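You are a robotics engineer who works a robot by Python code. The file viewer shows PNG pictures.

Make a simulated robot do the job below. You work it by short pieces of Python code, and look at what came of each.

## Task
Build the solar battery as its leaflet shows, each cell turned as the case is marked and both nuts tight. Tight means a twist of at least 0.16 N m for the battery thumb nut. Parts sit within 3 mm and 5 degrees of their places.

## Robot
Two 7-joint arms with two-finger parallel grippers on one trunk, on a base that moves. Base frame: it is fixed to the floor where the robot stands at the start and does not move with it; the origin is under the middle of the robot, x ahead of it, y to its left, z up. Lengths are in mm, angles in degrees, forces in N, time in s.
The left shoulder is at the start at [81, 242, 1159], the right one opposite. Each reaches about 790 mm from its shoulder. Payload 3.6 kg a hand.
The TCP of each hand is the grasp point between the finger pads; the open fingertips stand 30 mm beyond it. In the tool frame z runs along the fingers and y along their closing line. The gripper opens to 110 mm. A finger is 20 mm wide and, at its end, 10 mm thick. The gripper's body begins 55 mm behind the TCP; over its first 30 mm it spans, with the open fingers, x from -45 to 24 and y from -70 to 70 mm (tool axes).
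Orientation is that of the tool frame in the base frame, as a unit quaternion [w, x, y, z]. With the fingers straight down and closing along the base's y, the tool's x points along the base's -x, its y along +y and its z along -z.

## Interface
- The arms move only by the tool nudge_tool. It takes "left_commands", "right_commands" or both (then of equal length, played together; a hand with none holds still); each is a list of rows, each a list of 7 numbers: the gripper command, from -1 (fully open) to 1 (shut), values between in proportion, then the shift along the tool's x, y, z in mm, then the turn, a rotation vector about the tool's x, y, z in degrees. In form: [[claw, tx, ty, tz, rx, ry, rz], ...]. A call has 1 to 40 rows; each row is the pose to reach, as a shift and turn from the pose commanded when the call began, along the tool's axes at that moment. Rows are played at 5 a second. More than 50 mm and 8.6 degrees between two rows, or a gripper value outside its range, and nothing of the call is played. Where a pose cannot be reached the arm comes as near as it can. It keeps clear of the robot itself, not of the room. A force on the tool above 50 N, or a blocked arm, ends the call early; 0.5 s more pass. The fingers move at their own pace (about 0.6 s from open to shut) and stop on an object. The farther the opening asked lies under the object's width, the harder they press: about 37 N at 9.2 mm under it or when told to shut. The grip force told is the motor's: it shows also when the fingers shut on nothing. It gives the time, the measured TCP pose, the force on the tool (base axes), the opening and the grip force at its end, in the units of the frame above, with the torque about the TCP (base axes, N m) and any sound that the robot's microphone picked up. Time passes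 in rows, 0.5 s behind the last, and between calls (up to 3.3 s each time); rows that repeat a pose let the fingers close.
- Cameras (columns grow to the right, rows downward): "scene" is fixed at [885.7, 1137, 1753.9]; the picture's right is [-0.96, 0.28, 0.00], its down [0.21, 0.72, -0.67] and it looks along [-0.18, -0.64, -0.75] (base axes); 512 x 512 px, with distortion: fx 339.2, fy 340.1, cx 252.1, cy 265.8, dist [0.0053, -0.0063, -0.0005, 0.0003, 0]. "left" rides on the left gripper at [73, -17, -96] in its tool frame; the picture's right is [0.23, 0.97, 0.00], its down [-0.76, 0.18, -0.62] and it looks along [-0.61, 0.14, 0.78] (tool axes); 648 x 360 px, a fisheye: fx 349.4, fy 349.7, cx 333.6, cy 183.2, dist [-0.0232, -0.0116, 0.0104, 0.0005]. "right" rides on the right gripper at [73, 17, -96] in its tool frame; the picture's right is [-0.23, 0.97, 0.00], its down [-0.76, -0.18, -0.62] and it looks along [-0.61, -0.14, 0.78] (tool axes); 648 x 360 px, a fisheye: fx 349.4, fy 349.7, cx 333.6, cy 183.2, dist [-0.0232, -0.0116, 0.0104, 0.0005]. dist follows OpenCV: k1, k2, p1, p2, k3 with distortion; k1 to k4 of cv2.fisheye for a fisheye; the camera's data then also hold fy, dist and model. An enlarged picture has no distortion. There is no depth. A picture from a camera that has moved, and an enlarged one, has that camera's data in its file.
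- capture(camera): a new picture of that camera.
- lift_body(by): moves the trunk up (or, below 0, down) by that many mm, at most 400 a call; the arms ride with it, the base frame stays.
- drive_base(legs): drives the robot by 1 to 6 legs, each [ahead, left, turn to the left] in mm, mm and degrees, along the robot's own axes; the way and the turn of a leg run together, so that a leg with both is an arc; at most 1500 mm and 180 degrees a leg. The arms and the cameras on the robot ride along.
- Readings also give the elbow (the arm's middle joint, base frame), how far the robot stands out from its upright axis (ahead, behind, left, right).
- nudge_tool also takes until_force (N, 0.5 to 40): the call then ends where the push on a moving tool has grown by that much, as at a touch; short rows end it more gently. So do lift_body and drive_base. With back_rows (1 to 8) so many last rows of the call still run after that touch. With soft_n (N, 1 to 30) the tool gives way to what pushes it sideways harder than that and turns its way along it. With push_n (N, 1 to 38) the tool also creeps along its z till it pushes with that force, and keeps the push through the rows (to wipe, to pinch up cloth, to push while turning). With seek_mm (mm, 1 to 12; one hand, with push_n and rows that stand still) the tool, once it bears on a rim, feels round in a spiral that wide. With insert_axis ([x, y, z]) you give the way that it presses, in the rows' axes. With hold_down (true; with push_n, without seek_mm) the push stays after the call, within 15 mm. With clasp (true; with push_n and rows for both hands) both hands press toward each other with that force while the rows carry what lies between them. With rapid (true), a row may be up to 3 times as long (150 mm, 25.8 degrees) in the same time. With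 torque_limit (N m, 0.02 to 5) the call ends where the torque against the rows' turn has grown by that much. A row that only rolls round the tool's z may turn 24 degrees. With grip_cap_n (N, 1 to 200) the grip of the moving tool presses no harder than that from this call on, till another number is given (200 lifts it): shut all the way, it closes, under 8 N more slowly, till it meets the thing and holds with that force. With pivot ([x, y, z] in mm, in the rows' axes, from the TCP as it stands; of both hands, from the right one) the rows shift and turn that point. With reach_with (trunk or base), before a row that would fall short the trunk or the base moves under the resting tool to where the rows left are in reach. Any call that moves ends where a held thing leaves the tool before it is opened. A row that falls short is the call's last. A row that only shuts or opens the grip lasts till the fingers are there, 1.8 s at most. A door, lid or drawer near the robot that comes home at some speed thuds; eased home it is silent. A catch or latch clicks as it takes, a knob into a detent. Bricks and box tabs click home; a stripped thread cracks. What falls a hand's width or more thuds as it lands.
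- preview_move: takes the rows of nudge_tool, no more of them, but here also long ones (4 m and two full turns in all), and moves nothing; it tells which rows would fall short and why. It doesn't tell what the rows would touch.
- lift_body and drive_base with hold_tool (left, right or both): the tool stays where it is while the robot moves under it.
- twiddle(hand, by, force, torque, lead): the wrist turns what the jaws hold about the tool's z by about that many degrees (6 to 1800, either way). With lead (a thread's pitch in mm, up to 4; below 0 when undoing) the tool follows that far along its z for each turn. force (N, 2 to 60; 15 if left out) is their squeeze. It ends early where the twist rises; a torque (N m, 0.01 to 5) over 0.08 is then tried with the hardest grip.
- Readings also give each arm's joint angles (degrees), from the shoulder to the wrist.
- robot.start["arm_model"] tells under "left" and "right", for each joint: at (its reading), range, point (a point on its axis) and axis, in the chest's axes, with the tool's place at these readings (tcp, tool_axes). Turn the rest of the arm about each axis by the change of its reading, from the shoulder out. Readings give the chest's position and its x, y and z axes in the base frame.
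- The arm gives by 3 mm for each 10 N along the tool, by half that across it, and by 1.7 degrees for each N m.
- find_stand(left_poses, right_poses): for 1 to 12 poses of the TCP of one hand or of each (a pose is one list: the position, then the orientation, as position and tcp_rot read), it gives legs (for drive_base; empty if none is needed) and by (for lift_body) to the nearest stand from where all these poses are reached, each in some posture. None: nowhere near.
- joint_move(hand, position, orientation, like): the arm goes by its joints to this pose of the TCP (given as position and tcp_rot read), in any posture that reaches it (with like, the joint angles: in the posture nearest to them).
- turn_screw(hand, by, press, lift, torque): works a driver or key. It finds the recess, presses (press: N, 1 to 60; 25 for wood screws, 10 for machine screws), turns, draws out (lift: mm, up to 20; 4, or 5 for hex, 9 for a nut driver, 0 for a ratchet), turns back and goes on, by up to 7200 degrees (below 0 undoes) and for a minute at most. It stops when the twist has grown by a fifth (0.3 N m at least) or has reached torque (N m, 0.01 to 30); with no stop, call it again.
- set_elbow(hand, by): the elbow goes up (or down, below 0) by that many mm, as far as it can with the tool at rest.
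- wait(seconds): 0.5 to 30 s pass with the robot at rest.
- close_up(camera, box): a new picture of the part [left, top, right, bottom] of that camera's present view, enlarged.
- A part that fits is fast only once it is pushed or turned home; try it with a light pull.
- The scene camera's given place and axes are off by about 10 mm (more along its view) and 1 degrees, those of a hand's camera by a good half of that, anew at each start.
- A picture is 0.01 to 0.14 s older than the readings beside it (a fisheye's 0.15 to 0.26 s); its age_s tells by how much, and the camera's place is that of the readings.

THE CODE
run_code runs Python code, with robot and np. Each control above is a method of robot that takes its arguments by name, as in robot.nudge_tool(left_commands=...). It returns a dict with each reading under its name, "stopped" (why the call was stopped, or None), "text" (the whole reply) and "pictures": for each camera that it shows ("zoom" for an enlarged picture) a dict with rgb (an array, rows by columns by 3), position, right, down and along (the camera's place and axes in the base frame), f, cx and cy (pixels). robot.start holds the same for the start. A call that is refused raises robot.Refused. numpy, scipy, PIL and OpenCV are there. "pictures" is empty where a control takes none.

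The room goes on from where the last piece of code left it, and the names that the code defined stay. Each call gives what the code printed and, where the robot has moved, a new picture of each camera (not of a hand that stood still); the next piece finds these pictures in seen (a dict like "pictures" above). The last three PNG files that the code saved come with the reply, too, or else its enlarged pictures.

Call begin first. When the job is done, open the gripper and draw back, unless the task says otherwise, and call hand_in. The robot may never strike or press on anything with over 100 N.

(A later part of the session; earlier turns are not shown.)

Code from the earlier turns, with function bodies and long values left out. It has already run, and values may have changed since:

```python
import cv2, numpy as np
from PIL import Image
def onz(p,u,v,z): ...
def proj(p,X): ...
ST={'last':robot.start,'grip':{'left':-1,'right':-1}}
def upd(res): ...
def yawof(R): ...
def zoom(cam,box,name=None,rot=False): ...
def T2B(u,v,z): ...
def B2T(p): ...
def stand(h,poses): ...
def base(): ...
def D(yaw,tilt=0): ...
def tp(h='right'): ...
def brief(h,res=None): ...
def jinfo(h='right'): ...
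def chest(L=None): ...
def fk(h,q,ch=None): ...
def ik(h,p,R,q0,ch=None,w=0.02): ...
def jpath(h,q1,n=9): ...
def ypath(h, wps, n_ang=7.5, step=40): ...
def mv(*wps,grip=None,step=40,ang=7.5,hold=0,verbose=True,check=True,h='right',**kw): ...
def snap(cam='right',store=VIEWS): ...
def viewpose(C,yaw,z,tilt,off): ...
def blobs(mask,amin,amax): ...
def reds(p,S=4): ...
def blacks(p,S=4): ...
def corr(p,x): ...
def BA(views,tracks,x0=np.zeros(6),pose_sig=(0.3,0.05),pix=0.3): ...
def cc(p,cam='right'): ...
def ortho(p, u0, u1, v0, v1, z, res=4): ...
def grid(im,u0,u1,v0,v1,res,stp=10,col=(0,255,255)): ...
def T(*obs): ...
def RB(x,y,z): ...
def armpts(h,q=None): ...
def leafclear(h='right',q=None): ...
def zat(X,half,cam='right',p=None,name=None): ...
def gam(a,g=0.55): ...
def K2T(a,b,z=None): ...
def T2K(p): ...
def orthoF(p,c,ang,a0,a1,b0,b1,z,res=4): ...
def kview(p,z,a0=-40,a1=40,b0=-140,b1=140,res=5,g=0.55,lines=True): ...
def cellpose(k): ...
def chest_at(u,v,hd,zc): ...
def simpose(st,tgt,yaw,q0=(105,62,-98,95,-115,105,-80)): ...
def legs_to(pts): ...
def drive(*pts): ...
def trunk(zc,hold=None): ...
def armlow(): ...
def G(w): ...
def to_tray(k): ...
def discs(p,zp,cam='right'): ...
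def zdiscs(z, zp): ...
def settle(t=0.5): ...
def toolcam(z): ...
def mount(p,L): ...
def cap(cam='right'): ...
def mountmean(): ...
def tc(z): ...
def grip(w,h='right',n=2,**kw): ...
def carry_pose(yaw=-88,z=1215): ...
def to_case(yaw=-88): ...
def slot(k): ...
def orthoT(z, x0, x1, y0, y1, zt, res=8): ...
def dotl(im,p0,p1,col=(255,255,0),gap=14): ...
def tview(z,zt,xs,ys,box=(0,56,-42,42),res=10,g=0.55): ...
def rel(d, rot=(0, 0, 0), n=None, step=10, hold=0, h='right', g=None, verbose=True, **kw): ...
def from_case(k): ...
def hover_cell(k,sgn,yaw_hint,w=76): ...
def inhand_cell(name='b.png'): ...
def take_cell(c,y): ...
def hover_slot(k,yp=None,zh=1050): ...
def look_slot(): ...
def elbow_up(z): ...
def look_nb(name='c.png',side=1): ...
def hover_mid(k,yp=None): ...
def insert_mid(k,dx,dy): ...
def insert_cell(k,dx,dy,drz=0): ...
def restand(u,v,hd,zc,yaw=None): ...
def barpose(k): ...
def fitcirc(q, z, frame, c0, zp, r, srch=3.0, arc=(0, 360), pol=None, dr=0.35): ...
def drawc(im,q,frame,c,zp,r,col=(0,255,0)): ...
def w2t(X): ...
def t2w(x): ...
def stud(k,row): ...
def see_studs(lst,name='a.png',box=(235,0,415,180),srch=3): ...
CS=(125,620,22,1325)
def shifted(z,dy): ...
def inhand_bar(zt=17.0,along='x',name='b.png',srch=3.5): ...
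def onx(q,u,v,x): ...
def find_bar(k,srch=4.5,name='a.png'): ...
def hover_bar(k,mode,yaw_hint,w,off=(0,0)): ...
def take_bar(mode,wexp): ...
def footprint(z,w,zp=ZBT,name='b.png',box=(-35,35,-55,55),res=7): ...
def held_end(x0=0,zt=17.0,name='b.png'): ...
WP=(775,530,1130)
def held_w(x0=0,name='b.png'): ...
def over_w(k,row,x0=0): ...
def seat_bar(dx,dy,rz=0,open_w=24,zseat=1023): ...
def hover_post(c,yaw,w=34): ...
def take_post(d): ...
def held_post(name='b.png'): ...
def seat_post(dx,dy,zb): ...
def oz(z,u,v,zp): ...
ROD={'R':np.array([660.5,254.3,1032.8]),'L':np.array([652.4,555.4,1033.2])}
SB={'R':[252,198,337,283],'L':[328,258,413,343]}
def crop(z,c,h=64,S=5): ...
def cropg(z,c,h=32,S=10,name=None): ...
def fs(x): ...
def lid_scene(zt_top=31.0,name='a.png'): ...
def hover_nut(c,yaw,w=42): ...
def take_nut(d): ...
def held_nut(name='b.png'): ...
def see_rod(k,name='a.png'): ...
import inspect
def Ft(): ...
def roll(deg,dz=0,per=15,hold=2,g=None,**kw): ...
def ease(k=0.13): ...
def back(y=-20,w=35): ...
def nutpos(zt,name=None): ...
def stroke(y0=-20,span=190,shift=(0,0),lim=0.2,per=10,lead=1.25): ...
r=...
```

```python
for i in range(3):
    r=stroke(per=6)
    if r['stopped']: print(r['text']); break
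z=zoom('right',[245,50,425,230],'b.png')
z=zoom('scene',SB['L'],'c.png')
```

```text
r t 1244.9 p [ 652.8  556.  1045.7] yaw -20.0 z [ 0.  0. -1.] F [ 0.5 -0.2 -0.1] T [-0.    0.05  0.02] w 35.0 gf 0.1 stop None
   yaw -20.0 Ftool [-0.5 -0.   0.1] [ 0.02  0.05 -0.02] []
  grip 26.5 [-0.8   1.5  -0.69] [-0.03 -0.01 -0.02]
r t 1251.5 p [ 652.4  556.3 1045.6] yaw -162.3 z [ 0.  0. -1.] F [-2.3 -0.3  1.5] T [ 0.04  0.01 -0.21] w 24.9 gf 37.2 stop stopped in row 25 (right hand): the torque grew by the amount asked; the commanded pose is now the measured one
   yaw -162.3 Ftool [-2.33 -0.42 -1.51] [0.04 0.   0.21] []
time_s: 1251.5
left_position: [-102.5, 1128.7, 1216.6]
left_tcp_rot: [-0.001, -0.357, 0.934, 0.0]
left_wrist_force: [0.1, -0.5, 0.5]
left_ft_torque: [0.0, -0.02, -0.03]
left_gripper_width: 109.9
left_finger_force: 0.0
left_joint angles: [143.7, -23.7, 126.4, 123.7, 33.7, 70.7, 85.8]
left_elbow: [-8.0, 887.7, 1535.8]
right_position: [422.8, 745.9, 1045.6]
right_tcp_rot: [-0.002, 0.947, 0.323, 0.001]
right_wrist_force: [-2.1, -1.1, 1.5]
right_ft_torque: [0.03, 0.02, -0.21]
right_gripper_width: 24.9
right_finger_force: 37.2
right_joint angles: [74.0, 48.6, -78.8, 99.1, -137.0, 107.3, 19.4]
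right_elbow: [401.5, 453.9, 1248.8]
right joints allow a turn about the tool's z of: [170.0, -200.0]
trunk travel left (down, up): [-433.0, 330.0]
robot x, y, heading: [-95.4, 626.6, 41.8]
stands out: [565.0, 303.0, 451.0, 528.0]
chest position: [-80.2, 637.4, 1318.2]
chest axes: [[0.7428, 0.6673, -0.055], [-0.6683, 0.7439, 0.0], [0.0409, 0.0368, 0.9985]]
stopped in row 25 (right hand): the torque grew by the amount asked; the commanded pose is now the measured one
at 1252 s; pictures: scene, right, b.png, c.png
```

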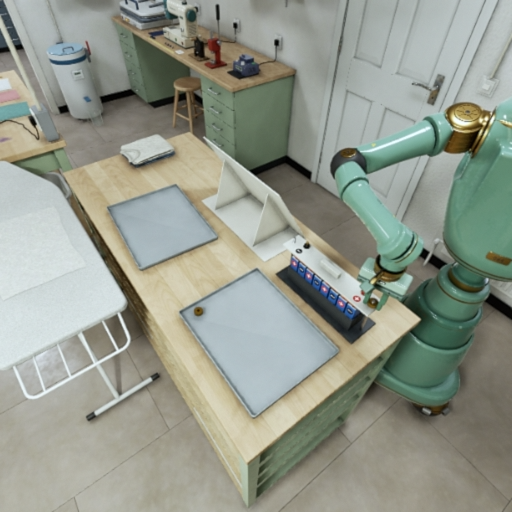

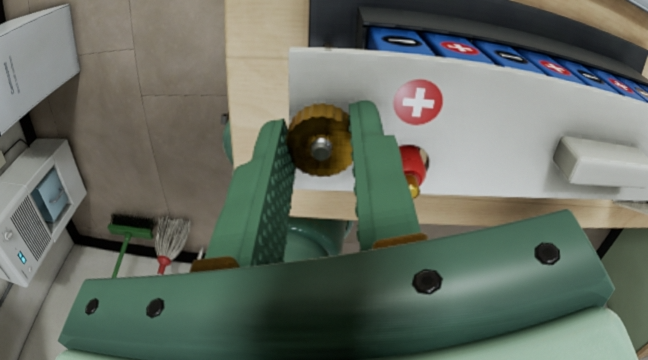

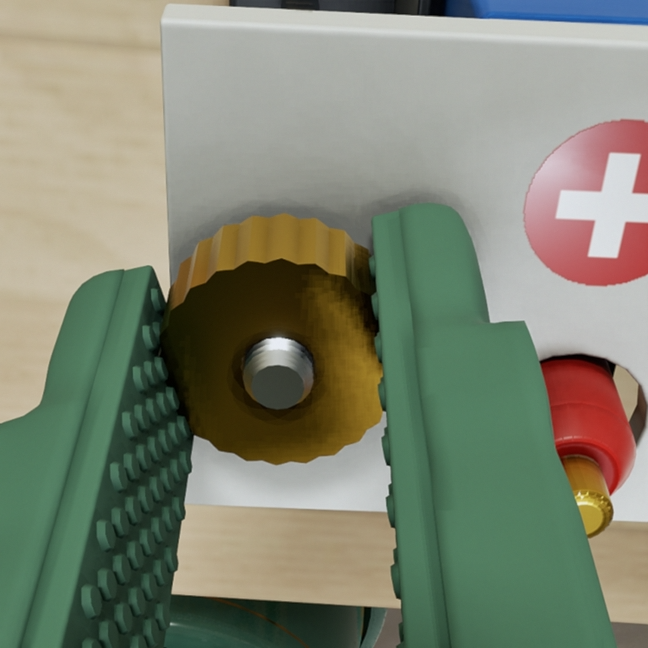

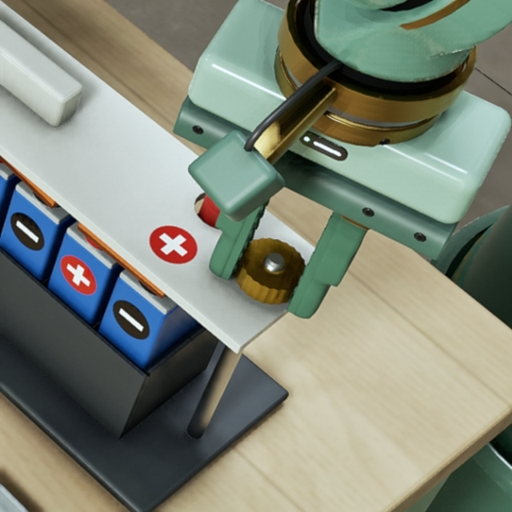

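```python
settle(1.0); print(Ft())
for i in range(8):
    g=ST['grip']['right']
    res=upd(robot.nudge_tool(right_commands=[[g,0,0,0,0,0,0.5]]+[[g,0,0,0,0,0,1.0]]*5))
    f,t=Ft(); print(i,'yaw %.1f'%yawof(tp()[1]),'j7',res['right_joint angles'][6],f.round(1),t.round(2),res['right_gripper_width'],res['stopped'])
    if t[2]<-0.24: break
z=zoom('right',[245,50,425,230],'b.png')
```

```text
(array([-2.27,  0.64, -0.91]), array([-0.03,  0.01,  0.24]))
0 yaw -162.3 j7 19.4 [-0.7 -0.4 -0.7] [-0.03  0.   -0.19] 24.9 None
1 yaw -163.4 j7 20.4 [-0.8  0.8 -0.5] [ 0.02  0.04 -0.23] 24.9 None
2 yaw -164.3 j7 21.3 [-1.2  0.5 -1.5] [-0.03  0.03 -0.24] 24.9 None
3 yaw -165.4 j7 22.2 [-1.6 -1.1 -1.4] [-0.02 -0.   -0.27] 24.9 None
at 1258 s; pictures: scene, right, b.png
```

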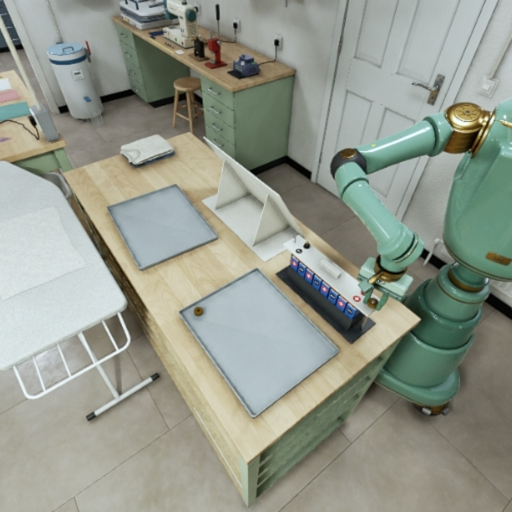

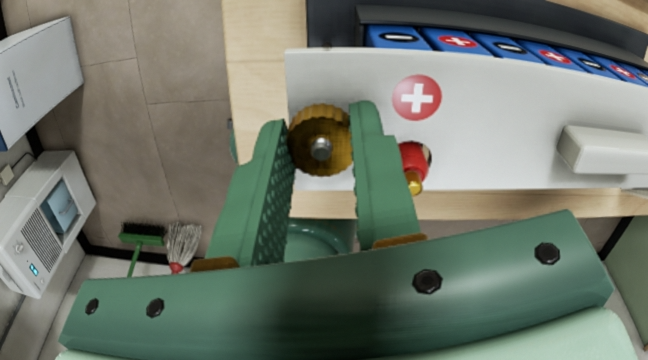

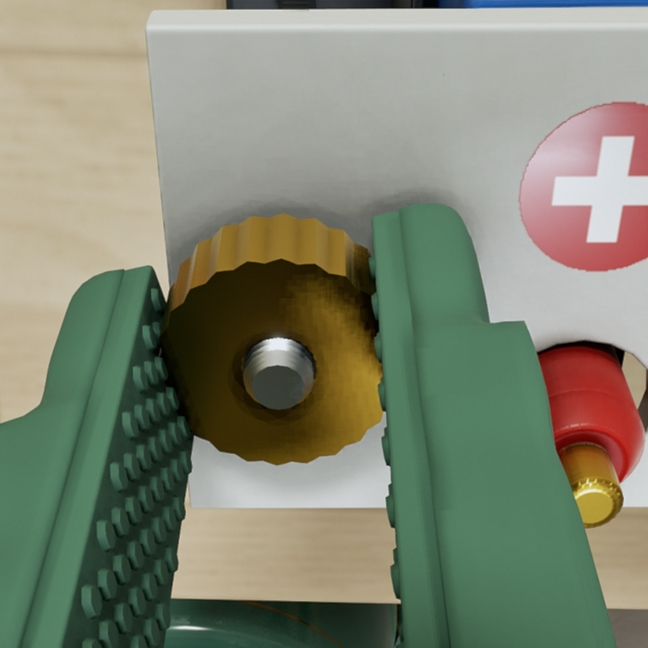

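```python
g=G(35); ST['grip']['right']=g
res=upd(robot.nudge_tool(right_commands=[[g,0,0,0,0,0,0]]*3)); brief('right')
ST['yaw']=yawof(tp()[1]); print(ST['yaw'])
rel((0,0,-60),step=10,until_force=8)
mv((*ROD['L'][:2],1112,-20),verbose=True)
p=cap(); z=zoom('right',[235,0,435,200],'a.png')
z=zoom('scene',[262,208,402,348],'c.png')
```

```text
r t 1258.7 p [ 652.6  555.8 1045.9] yaw -165.8 z [-0. -0. -1.] F [-0.1  0.7 -0.2] T [-0.01  0.03  0.01] w 34.8 gf 0.0 stop None
-165.8113566230662
r t 1261.5 p [ 653.3  555.9 1106. ] yaw -165.8 z [-0. -0. -1.] F [-0.2 -0.6  0. ] T [0.02 0.   0.01] w 34.8 gf 0.1 stop None
r t 1265.9 p [ 652.2  554.8 1111.3] yaw -19.7 z [ 0.  0. -1.] F [ 0.1 -0.  -0.6] T [ 0.04  0.01 -0.01] w 34.8 gf 0.1 stop None
at 1266 s; pictures: scene, right, a.png, c.png
```

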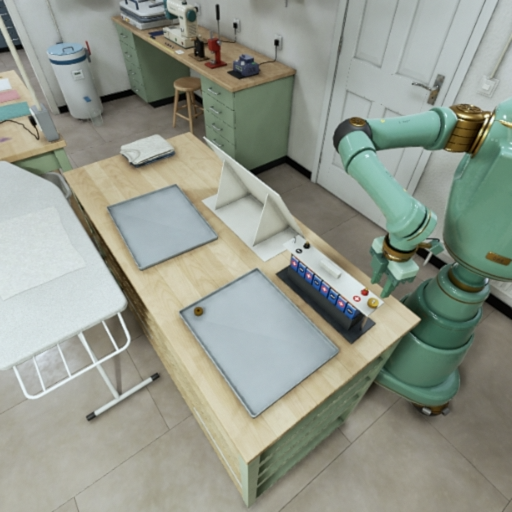

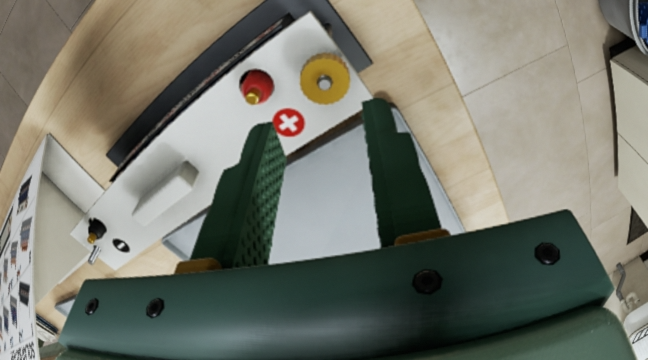

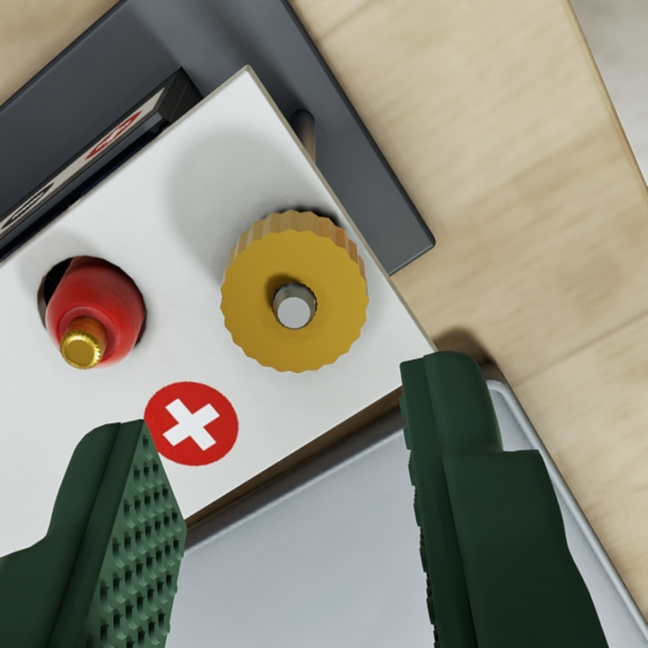

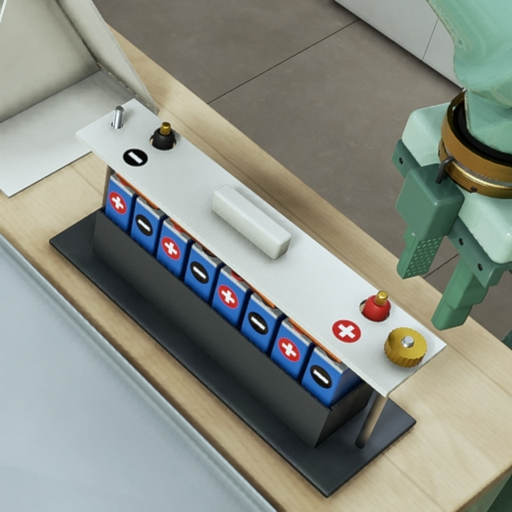

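```python
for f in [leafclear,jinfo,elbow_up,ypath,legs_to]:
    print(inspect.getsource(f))
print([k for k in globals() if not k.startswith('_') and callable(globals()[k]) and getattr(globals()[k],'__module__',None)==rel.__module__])
print(WP, base())
```

```text
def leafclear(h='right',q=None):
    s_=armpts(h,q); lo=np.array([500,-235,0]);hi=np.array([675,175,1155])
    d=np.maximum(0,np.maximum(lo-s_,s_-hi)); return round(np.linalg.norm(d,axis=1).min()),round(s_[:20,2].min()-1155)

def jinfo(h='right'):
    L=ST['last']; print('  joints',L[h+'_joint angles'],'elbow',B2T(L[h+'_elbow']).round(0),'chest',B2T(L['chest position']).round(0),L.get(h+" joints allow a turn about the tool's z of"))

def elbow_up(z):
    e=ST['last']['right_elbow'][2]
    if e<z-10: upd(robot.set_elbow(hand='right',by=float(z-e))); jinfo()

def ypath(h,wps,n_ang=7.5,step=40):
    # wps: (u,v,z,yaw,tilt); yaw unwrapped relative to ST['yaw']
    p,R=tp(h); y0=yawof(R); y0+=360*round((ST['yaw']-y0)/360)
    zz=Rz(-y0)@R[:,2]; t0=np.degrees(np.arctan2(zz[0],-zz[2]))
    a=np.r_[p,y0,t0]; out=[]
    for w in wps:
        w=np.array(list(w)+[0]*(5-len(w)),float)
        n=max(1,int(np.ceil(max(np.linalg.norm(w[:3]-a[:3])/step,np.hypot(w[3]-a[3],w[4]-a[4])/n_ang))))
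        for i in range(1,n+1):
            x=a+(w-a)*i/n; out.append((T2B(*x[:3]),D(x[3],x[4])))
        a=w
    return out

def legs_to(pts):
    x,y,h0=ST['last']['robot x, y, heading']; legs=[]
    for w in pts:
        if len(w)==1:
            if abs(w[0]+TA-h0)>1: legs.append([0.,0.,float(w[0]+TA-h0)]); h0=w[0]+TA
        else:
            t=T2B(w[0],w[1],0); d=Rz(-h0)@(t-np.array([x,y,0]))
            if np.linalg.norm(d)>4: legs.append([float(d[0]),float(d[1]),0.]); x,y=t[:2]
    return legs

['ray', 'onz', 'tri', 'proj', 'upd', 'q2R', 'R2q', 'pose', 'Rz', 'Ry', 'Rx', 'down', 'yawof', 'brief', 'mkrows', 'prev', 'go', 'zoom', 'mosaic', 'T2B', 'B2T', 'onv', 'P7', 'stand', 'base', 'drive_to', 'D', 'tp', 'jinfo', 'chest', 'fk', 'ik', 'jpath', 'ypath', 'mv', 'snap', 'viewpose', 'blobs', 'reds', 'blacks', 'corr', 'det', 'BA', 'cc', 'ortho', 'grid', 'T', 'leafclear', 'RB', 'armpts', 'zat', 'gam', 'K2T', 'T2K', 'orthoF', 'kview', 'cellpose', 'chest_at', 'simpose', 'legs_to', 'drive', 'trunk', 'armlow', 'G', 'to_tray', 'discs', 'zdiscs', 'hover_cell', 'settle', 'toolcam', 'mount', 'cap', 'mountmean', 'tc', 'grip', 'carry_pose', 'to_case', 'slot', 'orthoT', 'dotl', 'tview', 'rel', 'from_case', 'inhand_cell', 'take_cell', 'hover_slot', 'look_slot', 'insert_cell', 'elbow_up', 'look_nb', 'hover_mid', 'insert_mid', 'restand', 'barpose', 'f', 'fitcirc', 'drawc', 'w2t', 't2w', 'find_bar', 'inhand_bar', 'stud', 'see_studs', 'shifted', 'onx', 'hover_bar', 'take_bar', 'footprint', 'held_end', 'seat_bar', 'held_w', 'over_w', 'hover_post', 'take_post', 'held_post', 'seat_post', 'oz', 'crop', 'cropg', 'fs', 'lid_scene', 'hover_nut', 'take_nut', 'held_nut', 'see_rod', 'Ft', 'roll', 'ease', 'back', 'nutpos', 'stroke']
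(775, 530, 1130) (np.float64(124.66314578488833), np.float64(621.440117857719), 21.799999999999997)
at 1266 s; pictures: none, as the robot has not moved
```

```python
N2=(1001,222)
for st in [(200,380,72,1250),(200,420,75,1250),(200,400,72,1240),(200,420,72,1235),(200,460,72,1235)]:
    for yaw in (-20,-60):
        print(st,yaw,simpose(st,(*N2,918),yaw),simpose(st,(*N2,985),yaw)[1:])
```

```text
(200, 380, 72, 1250) -20 (array([ 108.,  104., -134.,   44.,  -90.,   76., -172.]), np.float64(6.7), array([ 725.,  216., 1216.]), 87) (np.float64(5.7), array([ 719.,  202., 1260.]), 114)
(200, 380, 72, 1250) -60 (array([ 127.,  106., -141.,   38., -103.,   85., -139.]), np.float64(0.1), array([ 725.,  223., 1194.]), 77) (np.float64(0.0), array([ 718.,  201., 1231.]), 89)
(200, 420, 75, 1250) -20 (array([ 102.,  112., -130.,   45.,  -90.,   72., -172.]), np.float64(19.3), array([ 712.,  246., 1219.]), 103) (np.float64(18.6), array([ 705.,  234., 1263.]), 127)
(200, 420, 75, 1250) -60 (array([ 138.,  109., -136.,   21., -117.,   91., -155.]), np.float64(0.2), array([ 727.,  289., 1177.]), 127) (np.float64(0.0), array([ 717.,  253., 1224.]), 112)
(200, 400, 72, 1240) -20 (array([ 101.,  107., -127.,   46.,  -90.,   75., -172.]), np.float64(11.2), array([ 719.,  225., 1215.]), 89) (np.float64(11.1), array([ 712.,  213., 1258.]), 115)
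(200, 400, 72, 1240) -60 (array([ 125.,  107., -136.,   35., -105.,   87., -143.]), np.float64(0.1), array([ 723.,  239., 1187.]), 86) (np.float64(0.0), array([ 716.,  218., 1223.]), 90)
(200, 420, 72, 1235) -20 (array([  98.,  109., -125.,   47.,  -90.,   74., -172.]), np.float64(16.2), array([ 714.,  236., 1214.]), 94) (np.float64(16.5), array([ 706.,  226., 1257.]), 118)
(200, 420, 72, 1235) -60 (array([ 127.,  107., -135.,   31., -107.,   89., -148.]), np.float64(0.1), array([ 723.,  261., 1179.]), 101) (np.float64(0.0), array([ 715.,  239., 1218.]), 98)
(200, 460, 72, 1235) -20 (array([  97.,  112., -125.,   47.,  -90.,   71., -172.]), np.float64(26.9), array([ 704.,  262., 1215.]), 110) (np.float64(27.3), array([ 696.,  252., 1258.]), 130)
(200, 460, 72, 1235) -60 (array([ 149.,  106., -137.,   12., -125.,   93., -163.]), np.float64(3.3), array([ 733.,  327., 1168.]), 159) (np.float64(0.1), array([ 722.,  291., 1211.]), 137)
at 1266 s; pictures: none, as the robot has not moved
```

```python
restand(200,420,75,1310,yaw=-70)
mv((985,300,1100,-70)); jinfo(); print(leafclear())
```

```text
base [194.4 417.2  74.5]
r t 1280.6 p [ 772.3  530.1 1130.1] yaw -70.2 z [-0.  0. -1.] F [ 0.9 -0.5  1.3] T [0.04 0.01 0.02] w 34.8 gf 0.1 stop None
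  joints [101.2, 108.5, -94.4, 118.4, -128.6, 114.7, -62.9] elbow [ 718.  246. 1300.] chest [ 206.  438. 1314.] None
r t 1282.8 p [ 987.1  298.7 1101.3] yaw -70.4 z [-0.    0.01 -1.  ] F [ 0.3 -0.6  0.4] T [ 0.02 -0.02 -0.03] w 34.8 gf 0.1 stop None
  joints [93.1, 112.7, -94.5, 58.4, -119.7, 104.0, -122.1] elbow [ 708.  226. 1310.] chest [ 205.  439. 1312.] [310.0, -50.0]
(166, 155)
at 1283 s; pictures: scene, right, left
```

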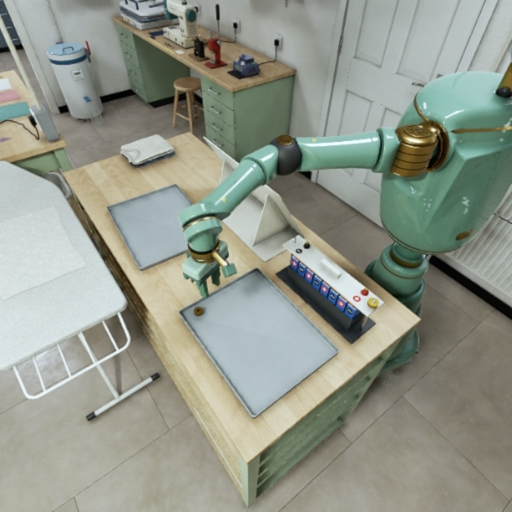

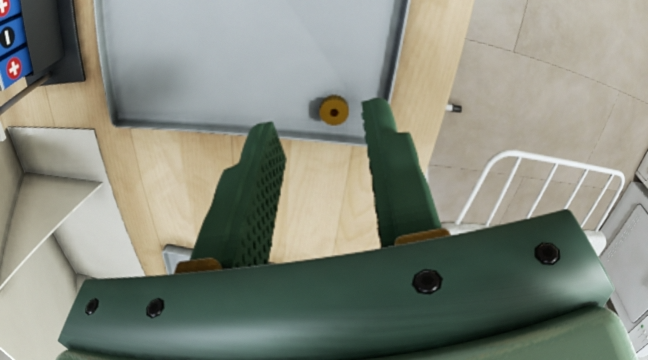

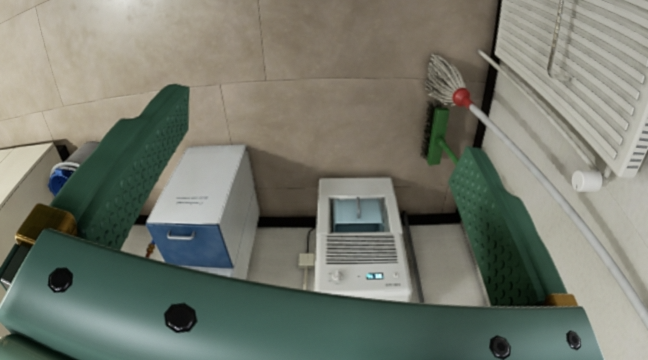

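```python
p=cap(); q=cc(p,'right')
for nm,uv,zz in [('nut',(333,110),898),('rimR',(391,105),897),('rimR2',(397,60),897),('rimB',(330,136),897),('rimB2',(200,128),897)]:
    print(nm,B2T(onz(q,*uv,zz)).round(0))
mv((*N2,1060,-70),grip=G(42),verbose=False); jinfo(); print(leafclear())
trunk(1250,'right'); jinfo(); print(leafclear())
```

```text
nut [1000.  224.  898.]
rimR [1054.  236.  897.]
rimR2 [1051.  282.  897.]
rimB [1000.  194.  897.]
rimB2 [865. 191. 897.]
  joints [99.3, 110.2, -108.4, 38.7, -110.2, 96.1, -136.4] elbow [ 715.  233. 1294.] chest [ 205.  437. 1312.] [320.0, -30.0]
(156, 139)
  joints [90.4, 112.6, -91.3, 40.7, -117.7, 105.6, -140.9] elbow [ 710.  236. 1259.] chest [ 210.  451. 1254.] None
(128, 97)
at 1286 s; pictures: scene, right, left
```

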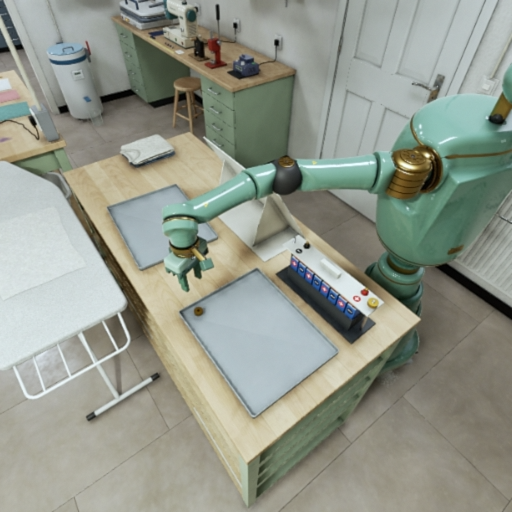

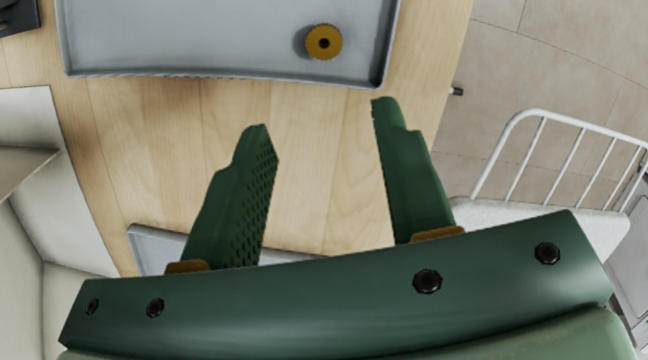

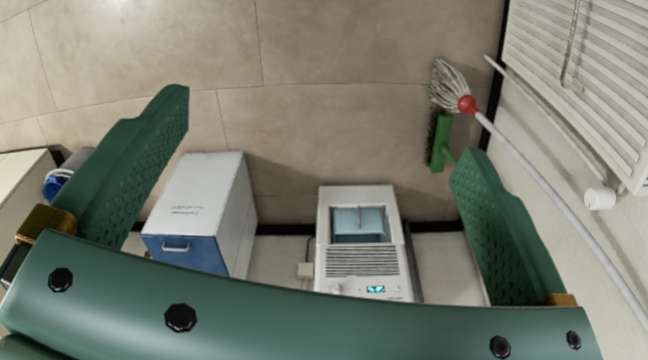

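```python
d=hover_nut((1000,223),-85); brief('right')
```

```text
joints [112.1, 110.1, -118.3, 34.1, -110.9, 94.1, -123.9] elbow [ 718.  254. 1214.] chest [ 209.  453. 1249.] [300.0, -50.0]
(107, 55)
bore [-0.38  0.61] 4.35 7.289287754440122
r t 1287.9 p [999.5 224.1 966.1] yaw -84.8 z [-0.01 -0.   -1.  ] F [-0.7  0.4  0.2] T [-0.02  0.01 -0.03] w 42.2 gf 0.0 stop None
at 1288 s; pictures: scene, right, a.png
```

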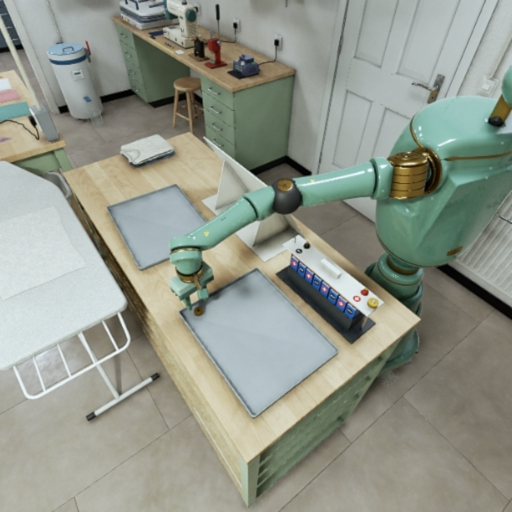

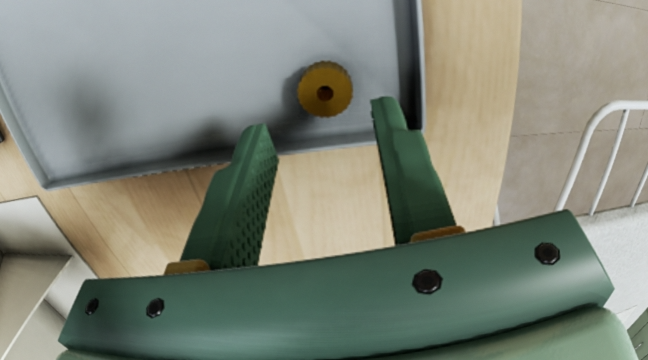

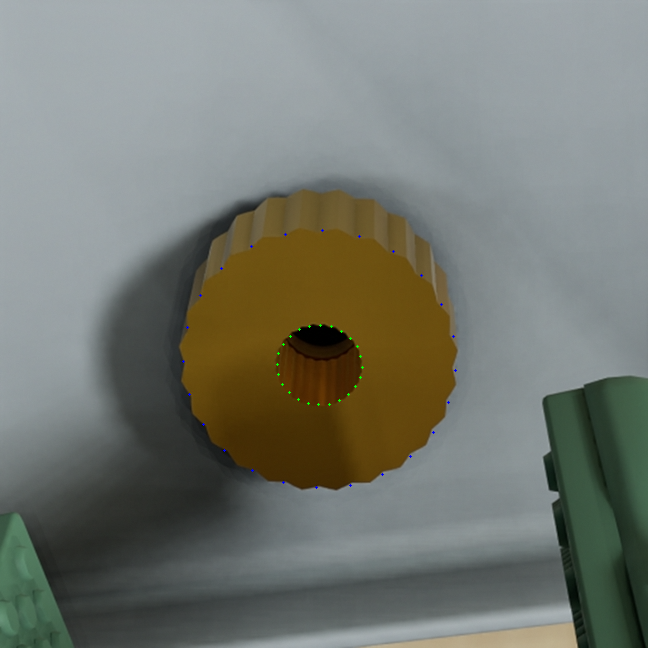

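```python
take_nut((d[0]+0.9,d[1])); jinfo(); print(leafclear()); held_nut()
```

```text
r t 1288.3 p [999.7 224.  965.4] yaw -84.8 z [-0.01 -0.   -1.  ] F [-0.3 -0.5  0.5] T [ 0.03 -0.01 -0.01] w 42.2 gf 0.0 stop None
r t 1293.9 p [1000.7  222.6  918.3] yaw -84.8 z [-0.01 -0.   -1.  ] F [-0.2  0.1  0.3] T [-0.   -0.01 -0.03] w 42.2 gf 0.0 stop None
r t 1294.9 p [999.9 222.2 918.1] yaw -84.8 z [-0.01 -0.   -1.  ] F [-0.3 -0.4 -0.4] T [-0.03 -0.01  0.01] w 25.4 gf 37.1 stop None
r t 1296.7 p [1000.   223.   967.5] yaw -84.8 z [-0.01 -0.   -1.  ] F [ 0.4 -0.7 -0.5] T [ 0.06 -0.    0.  ] w 25.4 gf 37.3 stop None
  joints [112.4, 110.4, -116.3, 34.4, -113.5, 95.4, -124.2] elbow [ 715.  254. 1207.] chest [ 209.  452. 1247.] [300.0, -50.0]
(104, 53)
held bore [ 0.22 -0.44] 4.35 4.552542144741771 zt 19.699999999999932
at 1297 s; pictures: scene, right, b.png
```

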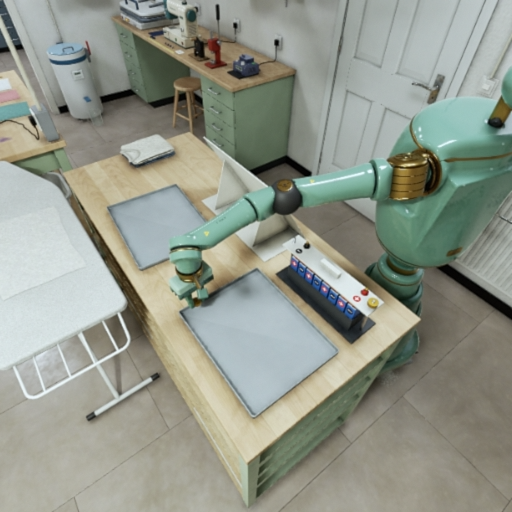

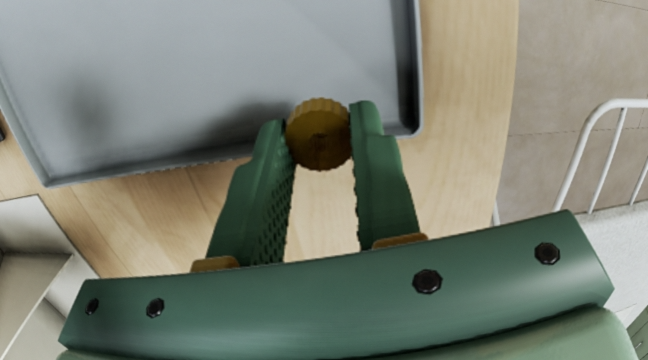

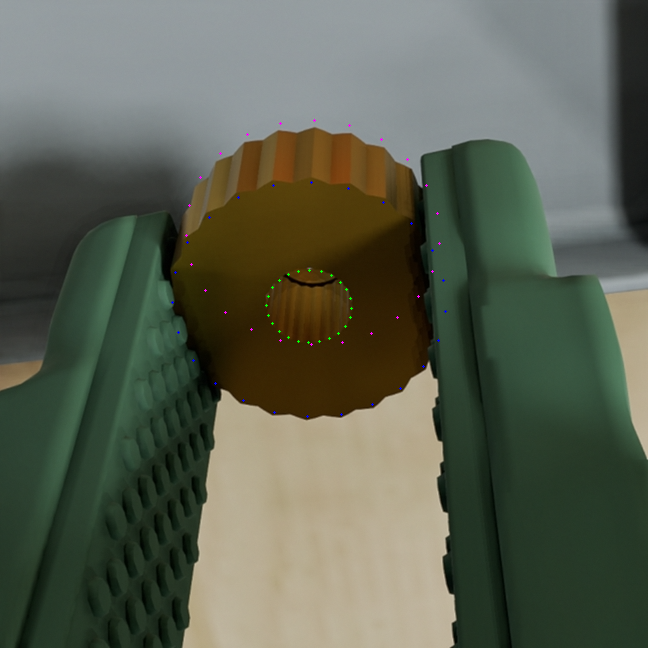

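```python
mv((1000,223,1060,-85),verbose=False); print(leafclear())
trunk(1320,'right'); jinfo(); print(leafclear())
mv((985,300,1110,-85),verbose=False); print(leafclear())
print(CS)
restand(*CS,yaw=-85); print(leafclear())
```

```text
(121, 93)
  joints [106.5, 111.1, -109.3, 39.2, -117.7, 98.1, -121.0] elbow [ 713.  234. 1291.] chest [ 204.  437. 1319.] None
(150, 134)
(169, 159)
(125, 620, 22, 1325)
base [130.4 619.6  22.4]
r t 1316.5 p [ 774.4  530.9 1130.5] yaw -84.8 z [-0.  0. -1.] F [ 0.6  0.5 -1.6] T [0. 0. 0.] w 25.4 gf 36.7 stop None
  joints [95.8, 41.5, -97.0, 67.7, -118.6, 104.1, -79.8] elbow [ 559.  336. 1339.] chest [ 147.  626. 1328.] None
(242, 172)
at 1316 s; pictures: scene, right, left
```

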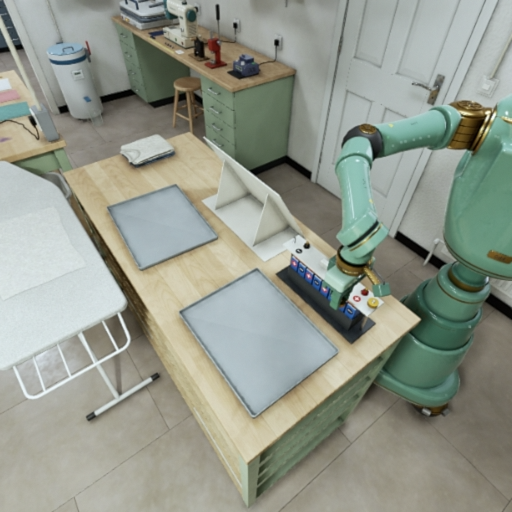

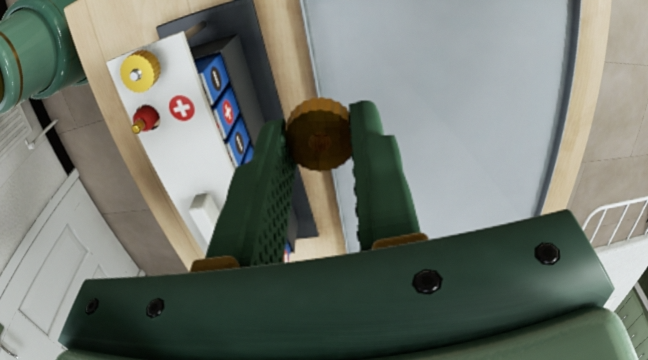

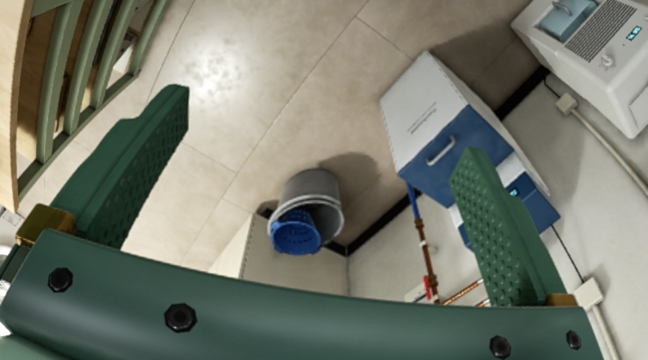

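```python
LV=[]
for w in [(720,340,1225,-20),(680,260,1235,-20),(610,290,1235,-20)]:
    if not LV: mv((760,480,1200,-50),w,verbose=False)
    else: mv(w,verbose=False)
    LV.append(cap()); brief('right'); print(leafclear())
for i,p in enumerate(LV):
    Image.fromarray(cv2.resize(p['rgb'],None,fx=2,fy=2,interpolation=cv2.INTER_CUBIC)).save('abc'[i]+'.png')
```

```text
r t 1319.2 p [ 720.8  339.3 1224.6] yaw -19.7 z [-0.  0. -1.] F [ 1.1  0.  -1. ] T [ 0.02 -0.04 -0.01] w 25.4 gf 37.5 stop None
(184, 174)
r t 1320.8 p [ 680.1  260.4 1235.2] yaw -20.2 z [-0.   -0.01 -1.  ] F [0.6 0.4 0.1] T [0.02 0.   0.  ] w 25.4 gf 36.9 stop None
(117, 176)
Traceback (most recent call last):
  File "code141", line 4, in <module>
    else: mv(w,verbose=False)
          ~~^^^^^^^^^^^^^^^^^
  File "code18", line 24, in mv
    if 'every row is in reach' not in pr['text']: raise RuntimeError(pr['text'])
                                                  ^^^^^^^^^^^^^^^^^^^^^^^^^^^^^^
RuntimeError: right hand would fall short: row 2 (row 2: joint 3, 7 at its end (1 is at the shoulder); short by 29.0 mm and 0.0 degrees; another posture of the arm reaches the last pose; with reach_with the robot looks for a place from which the rows are in reach)
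at 1321 s; pictures: scene, right
```

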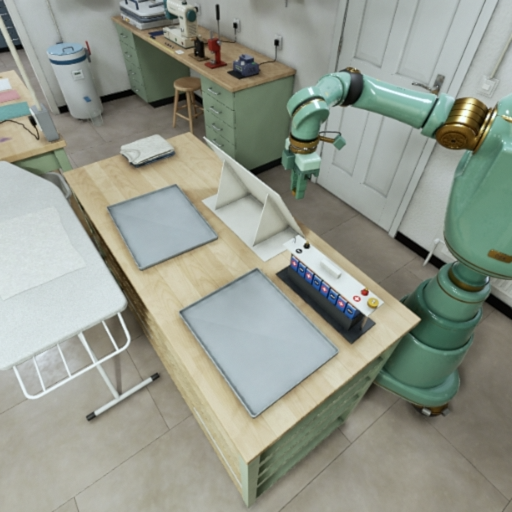

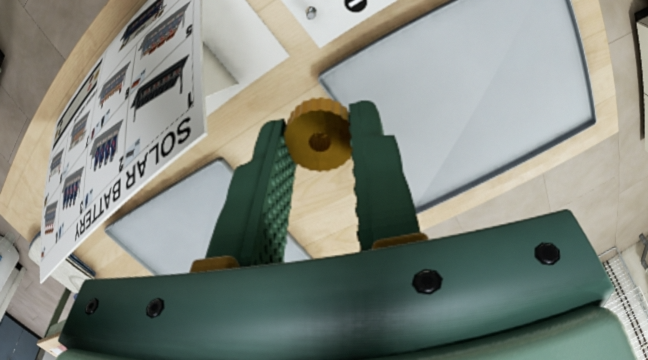

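```python
jinfo()
mv((660,300,1235,-60),verbose=True); LV.append(cap()); jinfo()
for i,p in enumerate(LV):
    Image.fromarray(cv2.resize(p['rgb'],None,fx=2,fy=2,interpolation=cv2.INTER_CUBIC)).save('abc'[i]+'.png')
```

```text
joints [156.0, 81.3, -143.7, 92.1, -124.7, 122.9, -172.8] elbow [ 422.  146. 1377.] chest [ 147.  626. 1332.] None
r t 1322.6 p [ 659.4  299.  1235.1] yaw -59.9 z [ 0.  0. -1.] F [-0.1 -0.2 -0.7] T [-0.02  0.02  0.01] w 25.4 gf 37.2 stop None
  joints [144.1, 83.0, -127.3, 100.5, -127.9, 128.1, -127.2] elbow [ 424.  150. 1361.] chest [ 148.  627. 1324.] None
at 1323 s; pictures: scene, right, a.png, b.png, c.png
```

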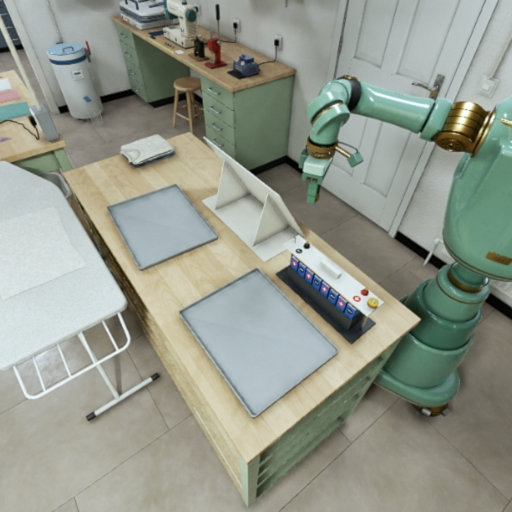

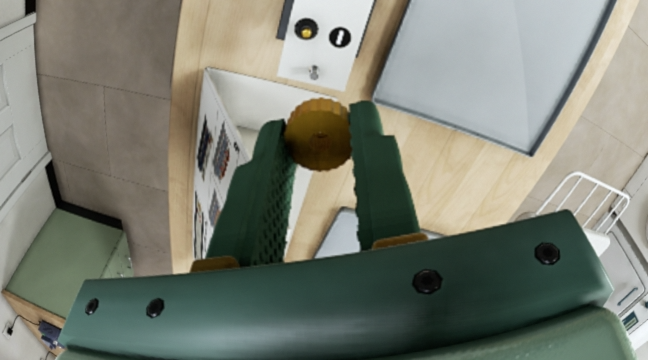

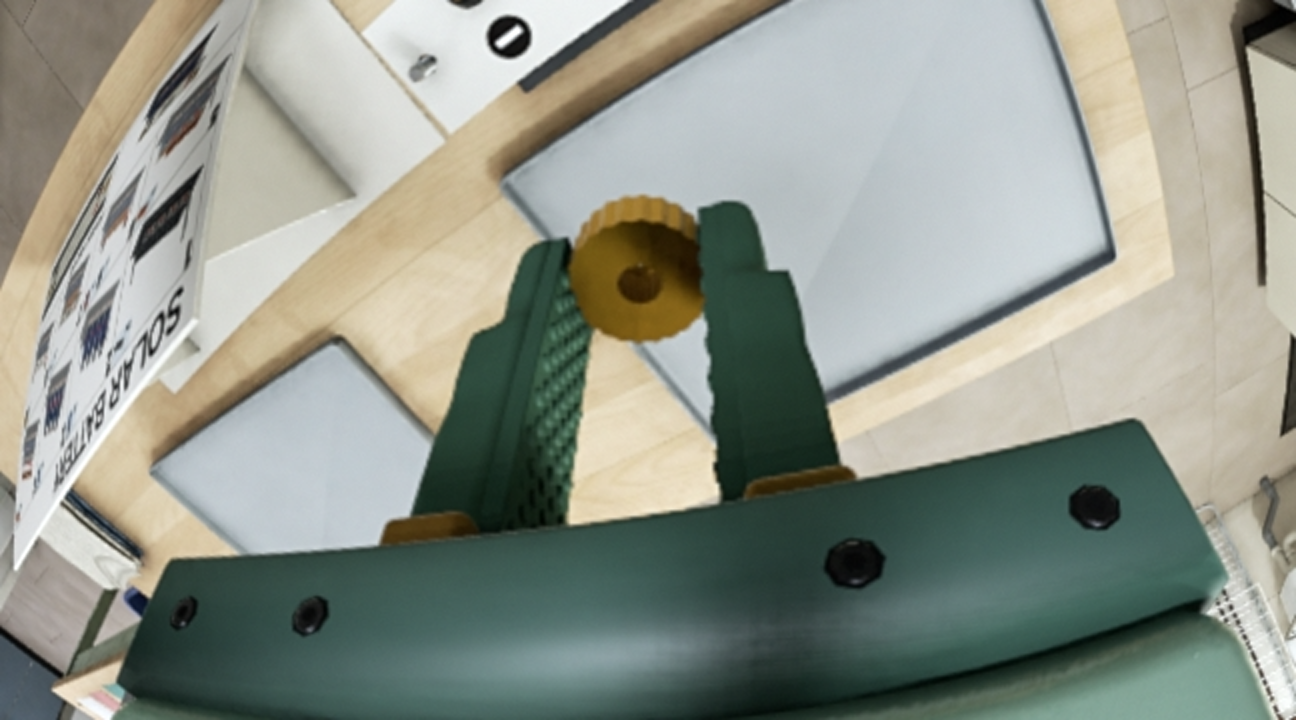

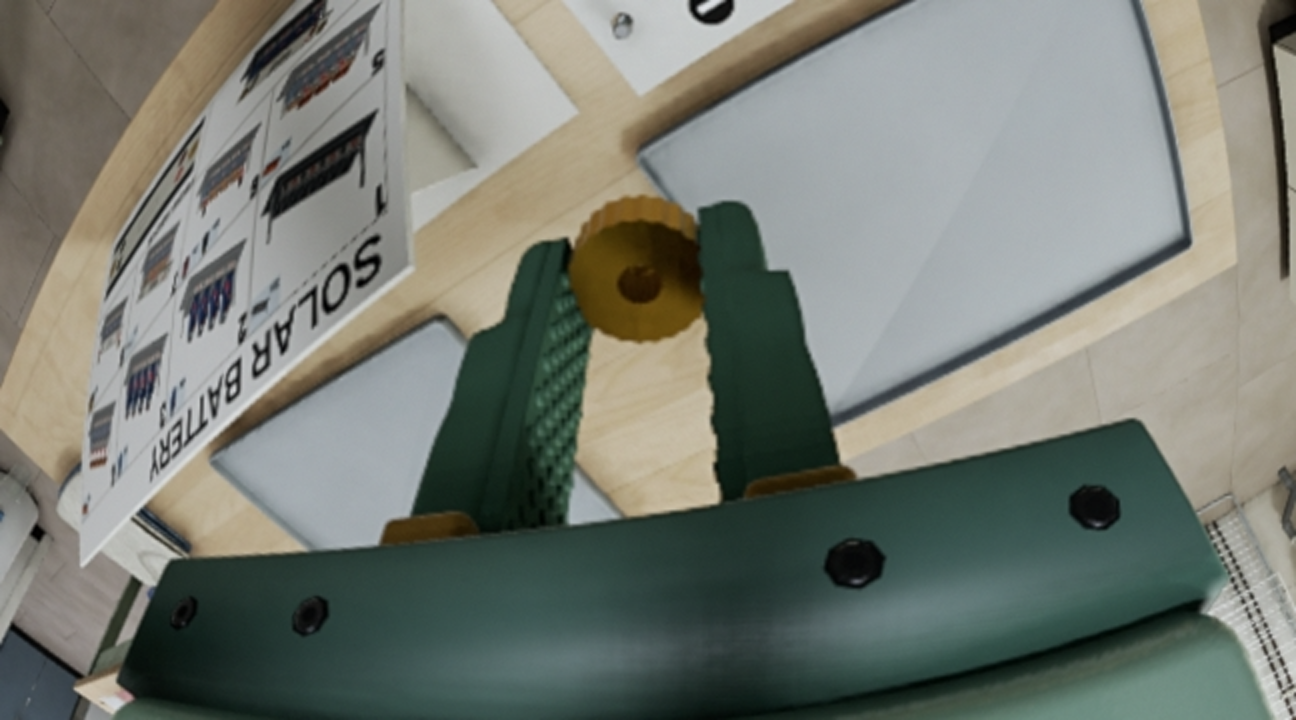

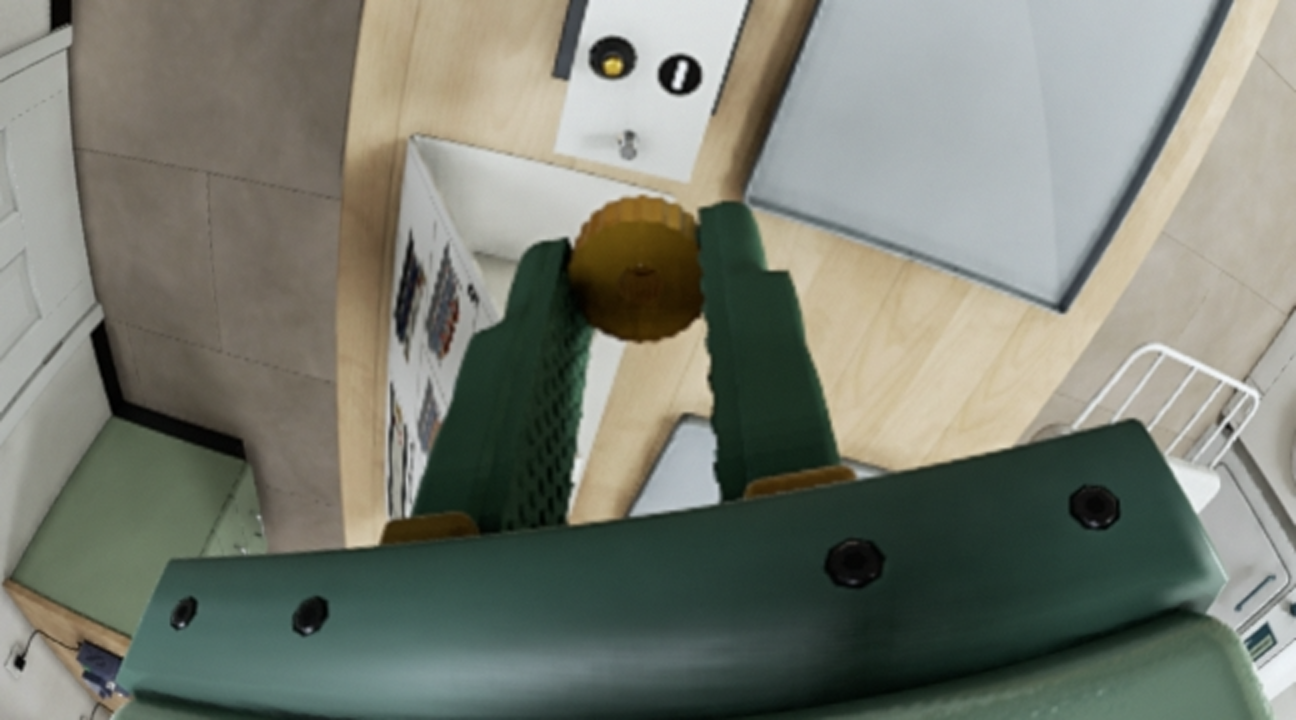

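```python
print(T((LV[0],198/2-.25,321/2-.25),(LV[1],413/2-.25,268/2-.25)))
print(T((LV[0],16/2-.25,568/2-.25),(LV[1],82/2-.25,566/2-.25)))
print(B2T(onz(cc(LV[2]),412/2,136/2,884)))
z=zoom('scene',[230,160,330,260],'a.png')
X=T((LV[0],198/2-.25,321/2-.25),(LV[1],413/2-.25,268/2-.25))[0]
print(proj(cc(z,'scene'),T2B(*X)))
```

```text
(array([ 667.6,  176.1, 1147.5]), array([0.4, 0.4]))
(array([ 668.8, -229.4, 1150.4]), array([0.2, 0.2]))
[518.09 172.15 884.  ]
[[249.77 177.72]]
at 1323 s; pictures: a.png
```

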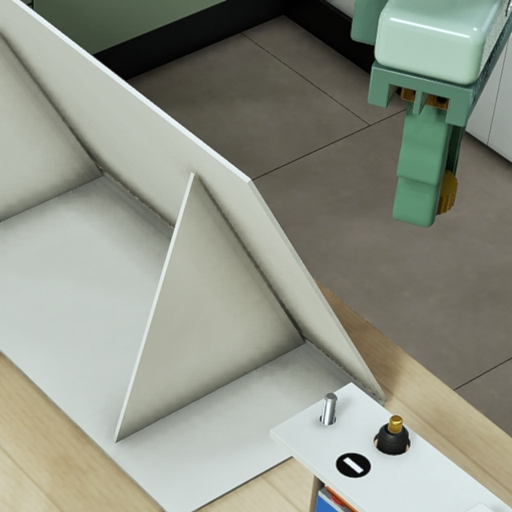

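```python
mv((660,300,1150,-90),(660.5,262,1125,-90),(*ROD['R'][:2],1112,-90),step=25); jinfo(); print(leafclear())
c=see_rod('R'); h=held_nut()
z=zoom('scene',[240,150,360,270],'c.png')
```

```text
r t 1325.0 p [ 660.5  253.5 1111.9] yaw -90.0 z [-0. -0. -1.] F [-0.2 -0.  -1.1] T [ 0.03 -0.03 -0.01] w 25.4 gf 37.2 stop None
  joints [128.1, 91.0, -128.3, 99.4, -124.3, 105.4, -92.2] elbow [ 397.  131. 1320.] chest [ 148.  627. 1324.] [260.0, -80.0]
(79, 164)
r t 1325.5 p [ 660.2  253.8 1112.2] yaw -90.0 z [-0. -0. -1.] F [-0.6 -0.7 -0.5] T [ 0.    0.01 -0.02] w 25.4 gf 36.7 stop None
rod [0.8  0.05] 3.0 10.897764233936234 model [ 0.56  0.63 79.2 ]
held bore [ 0.3  -0.38] 4.35 7.503903833852384 zt 19.699999999999932
at 1326 s; pictures: scene, right, a.png, b.png, c.png
```

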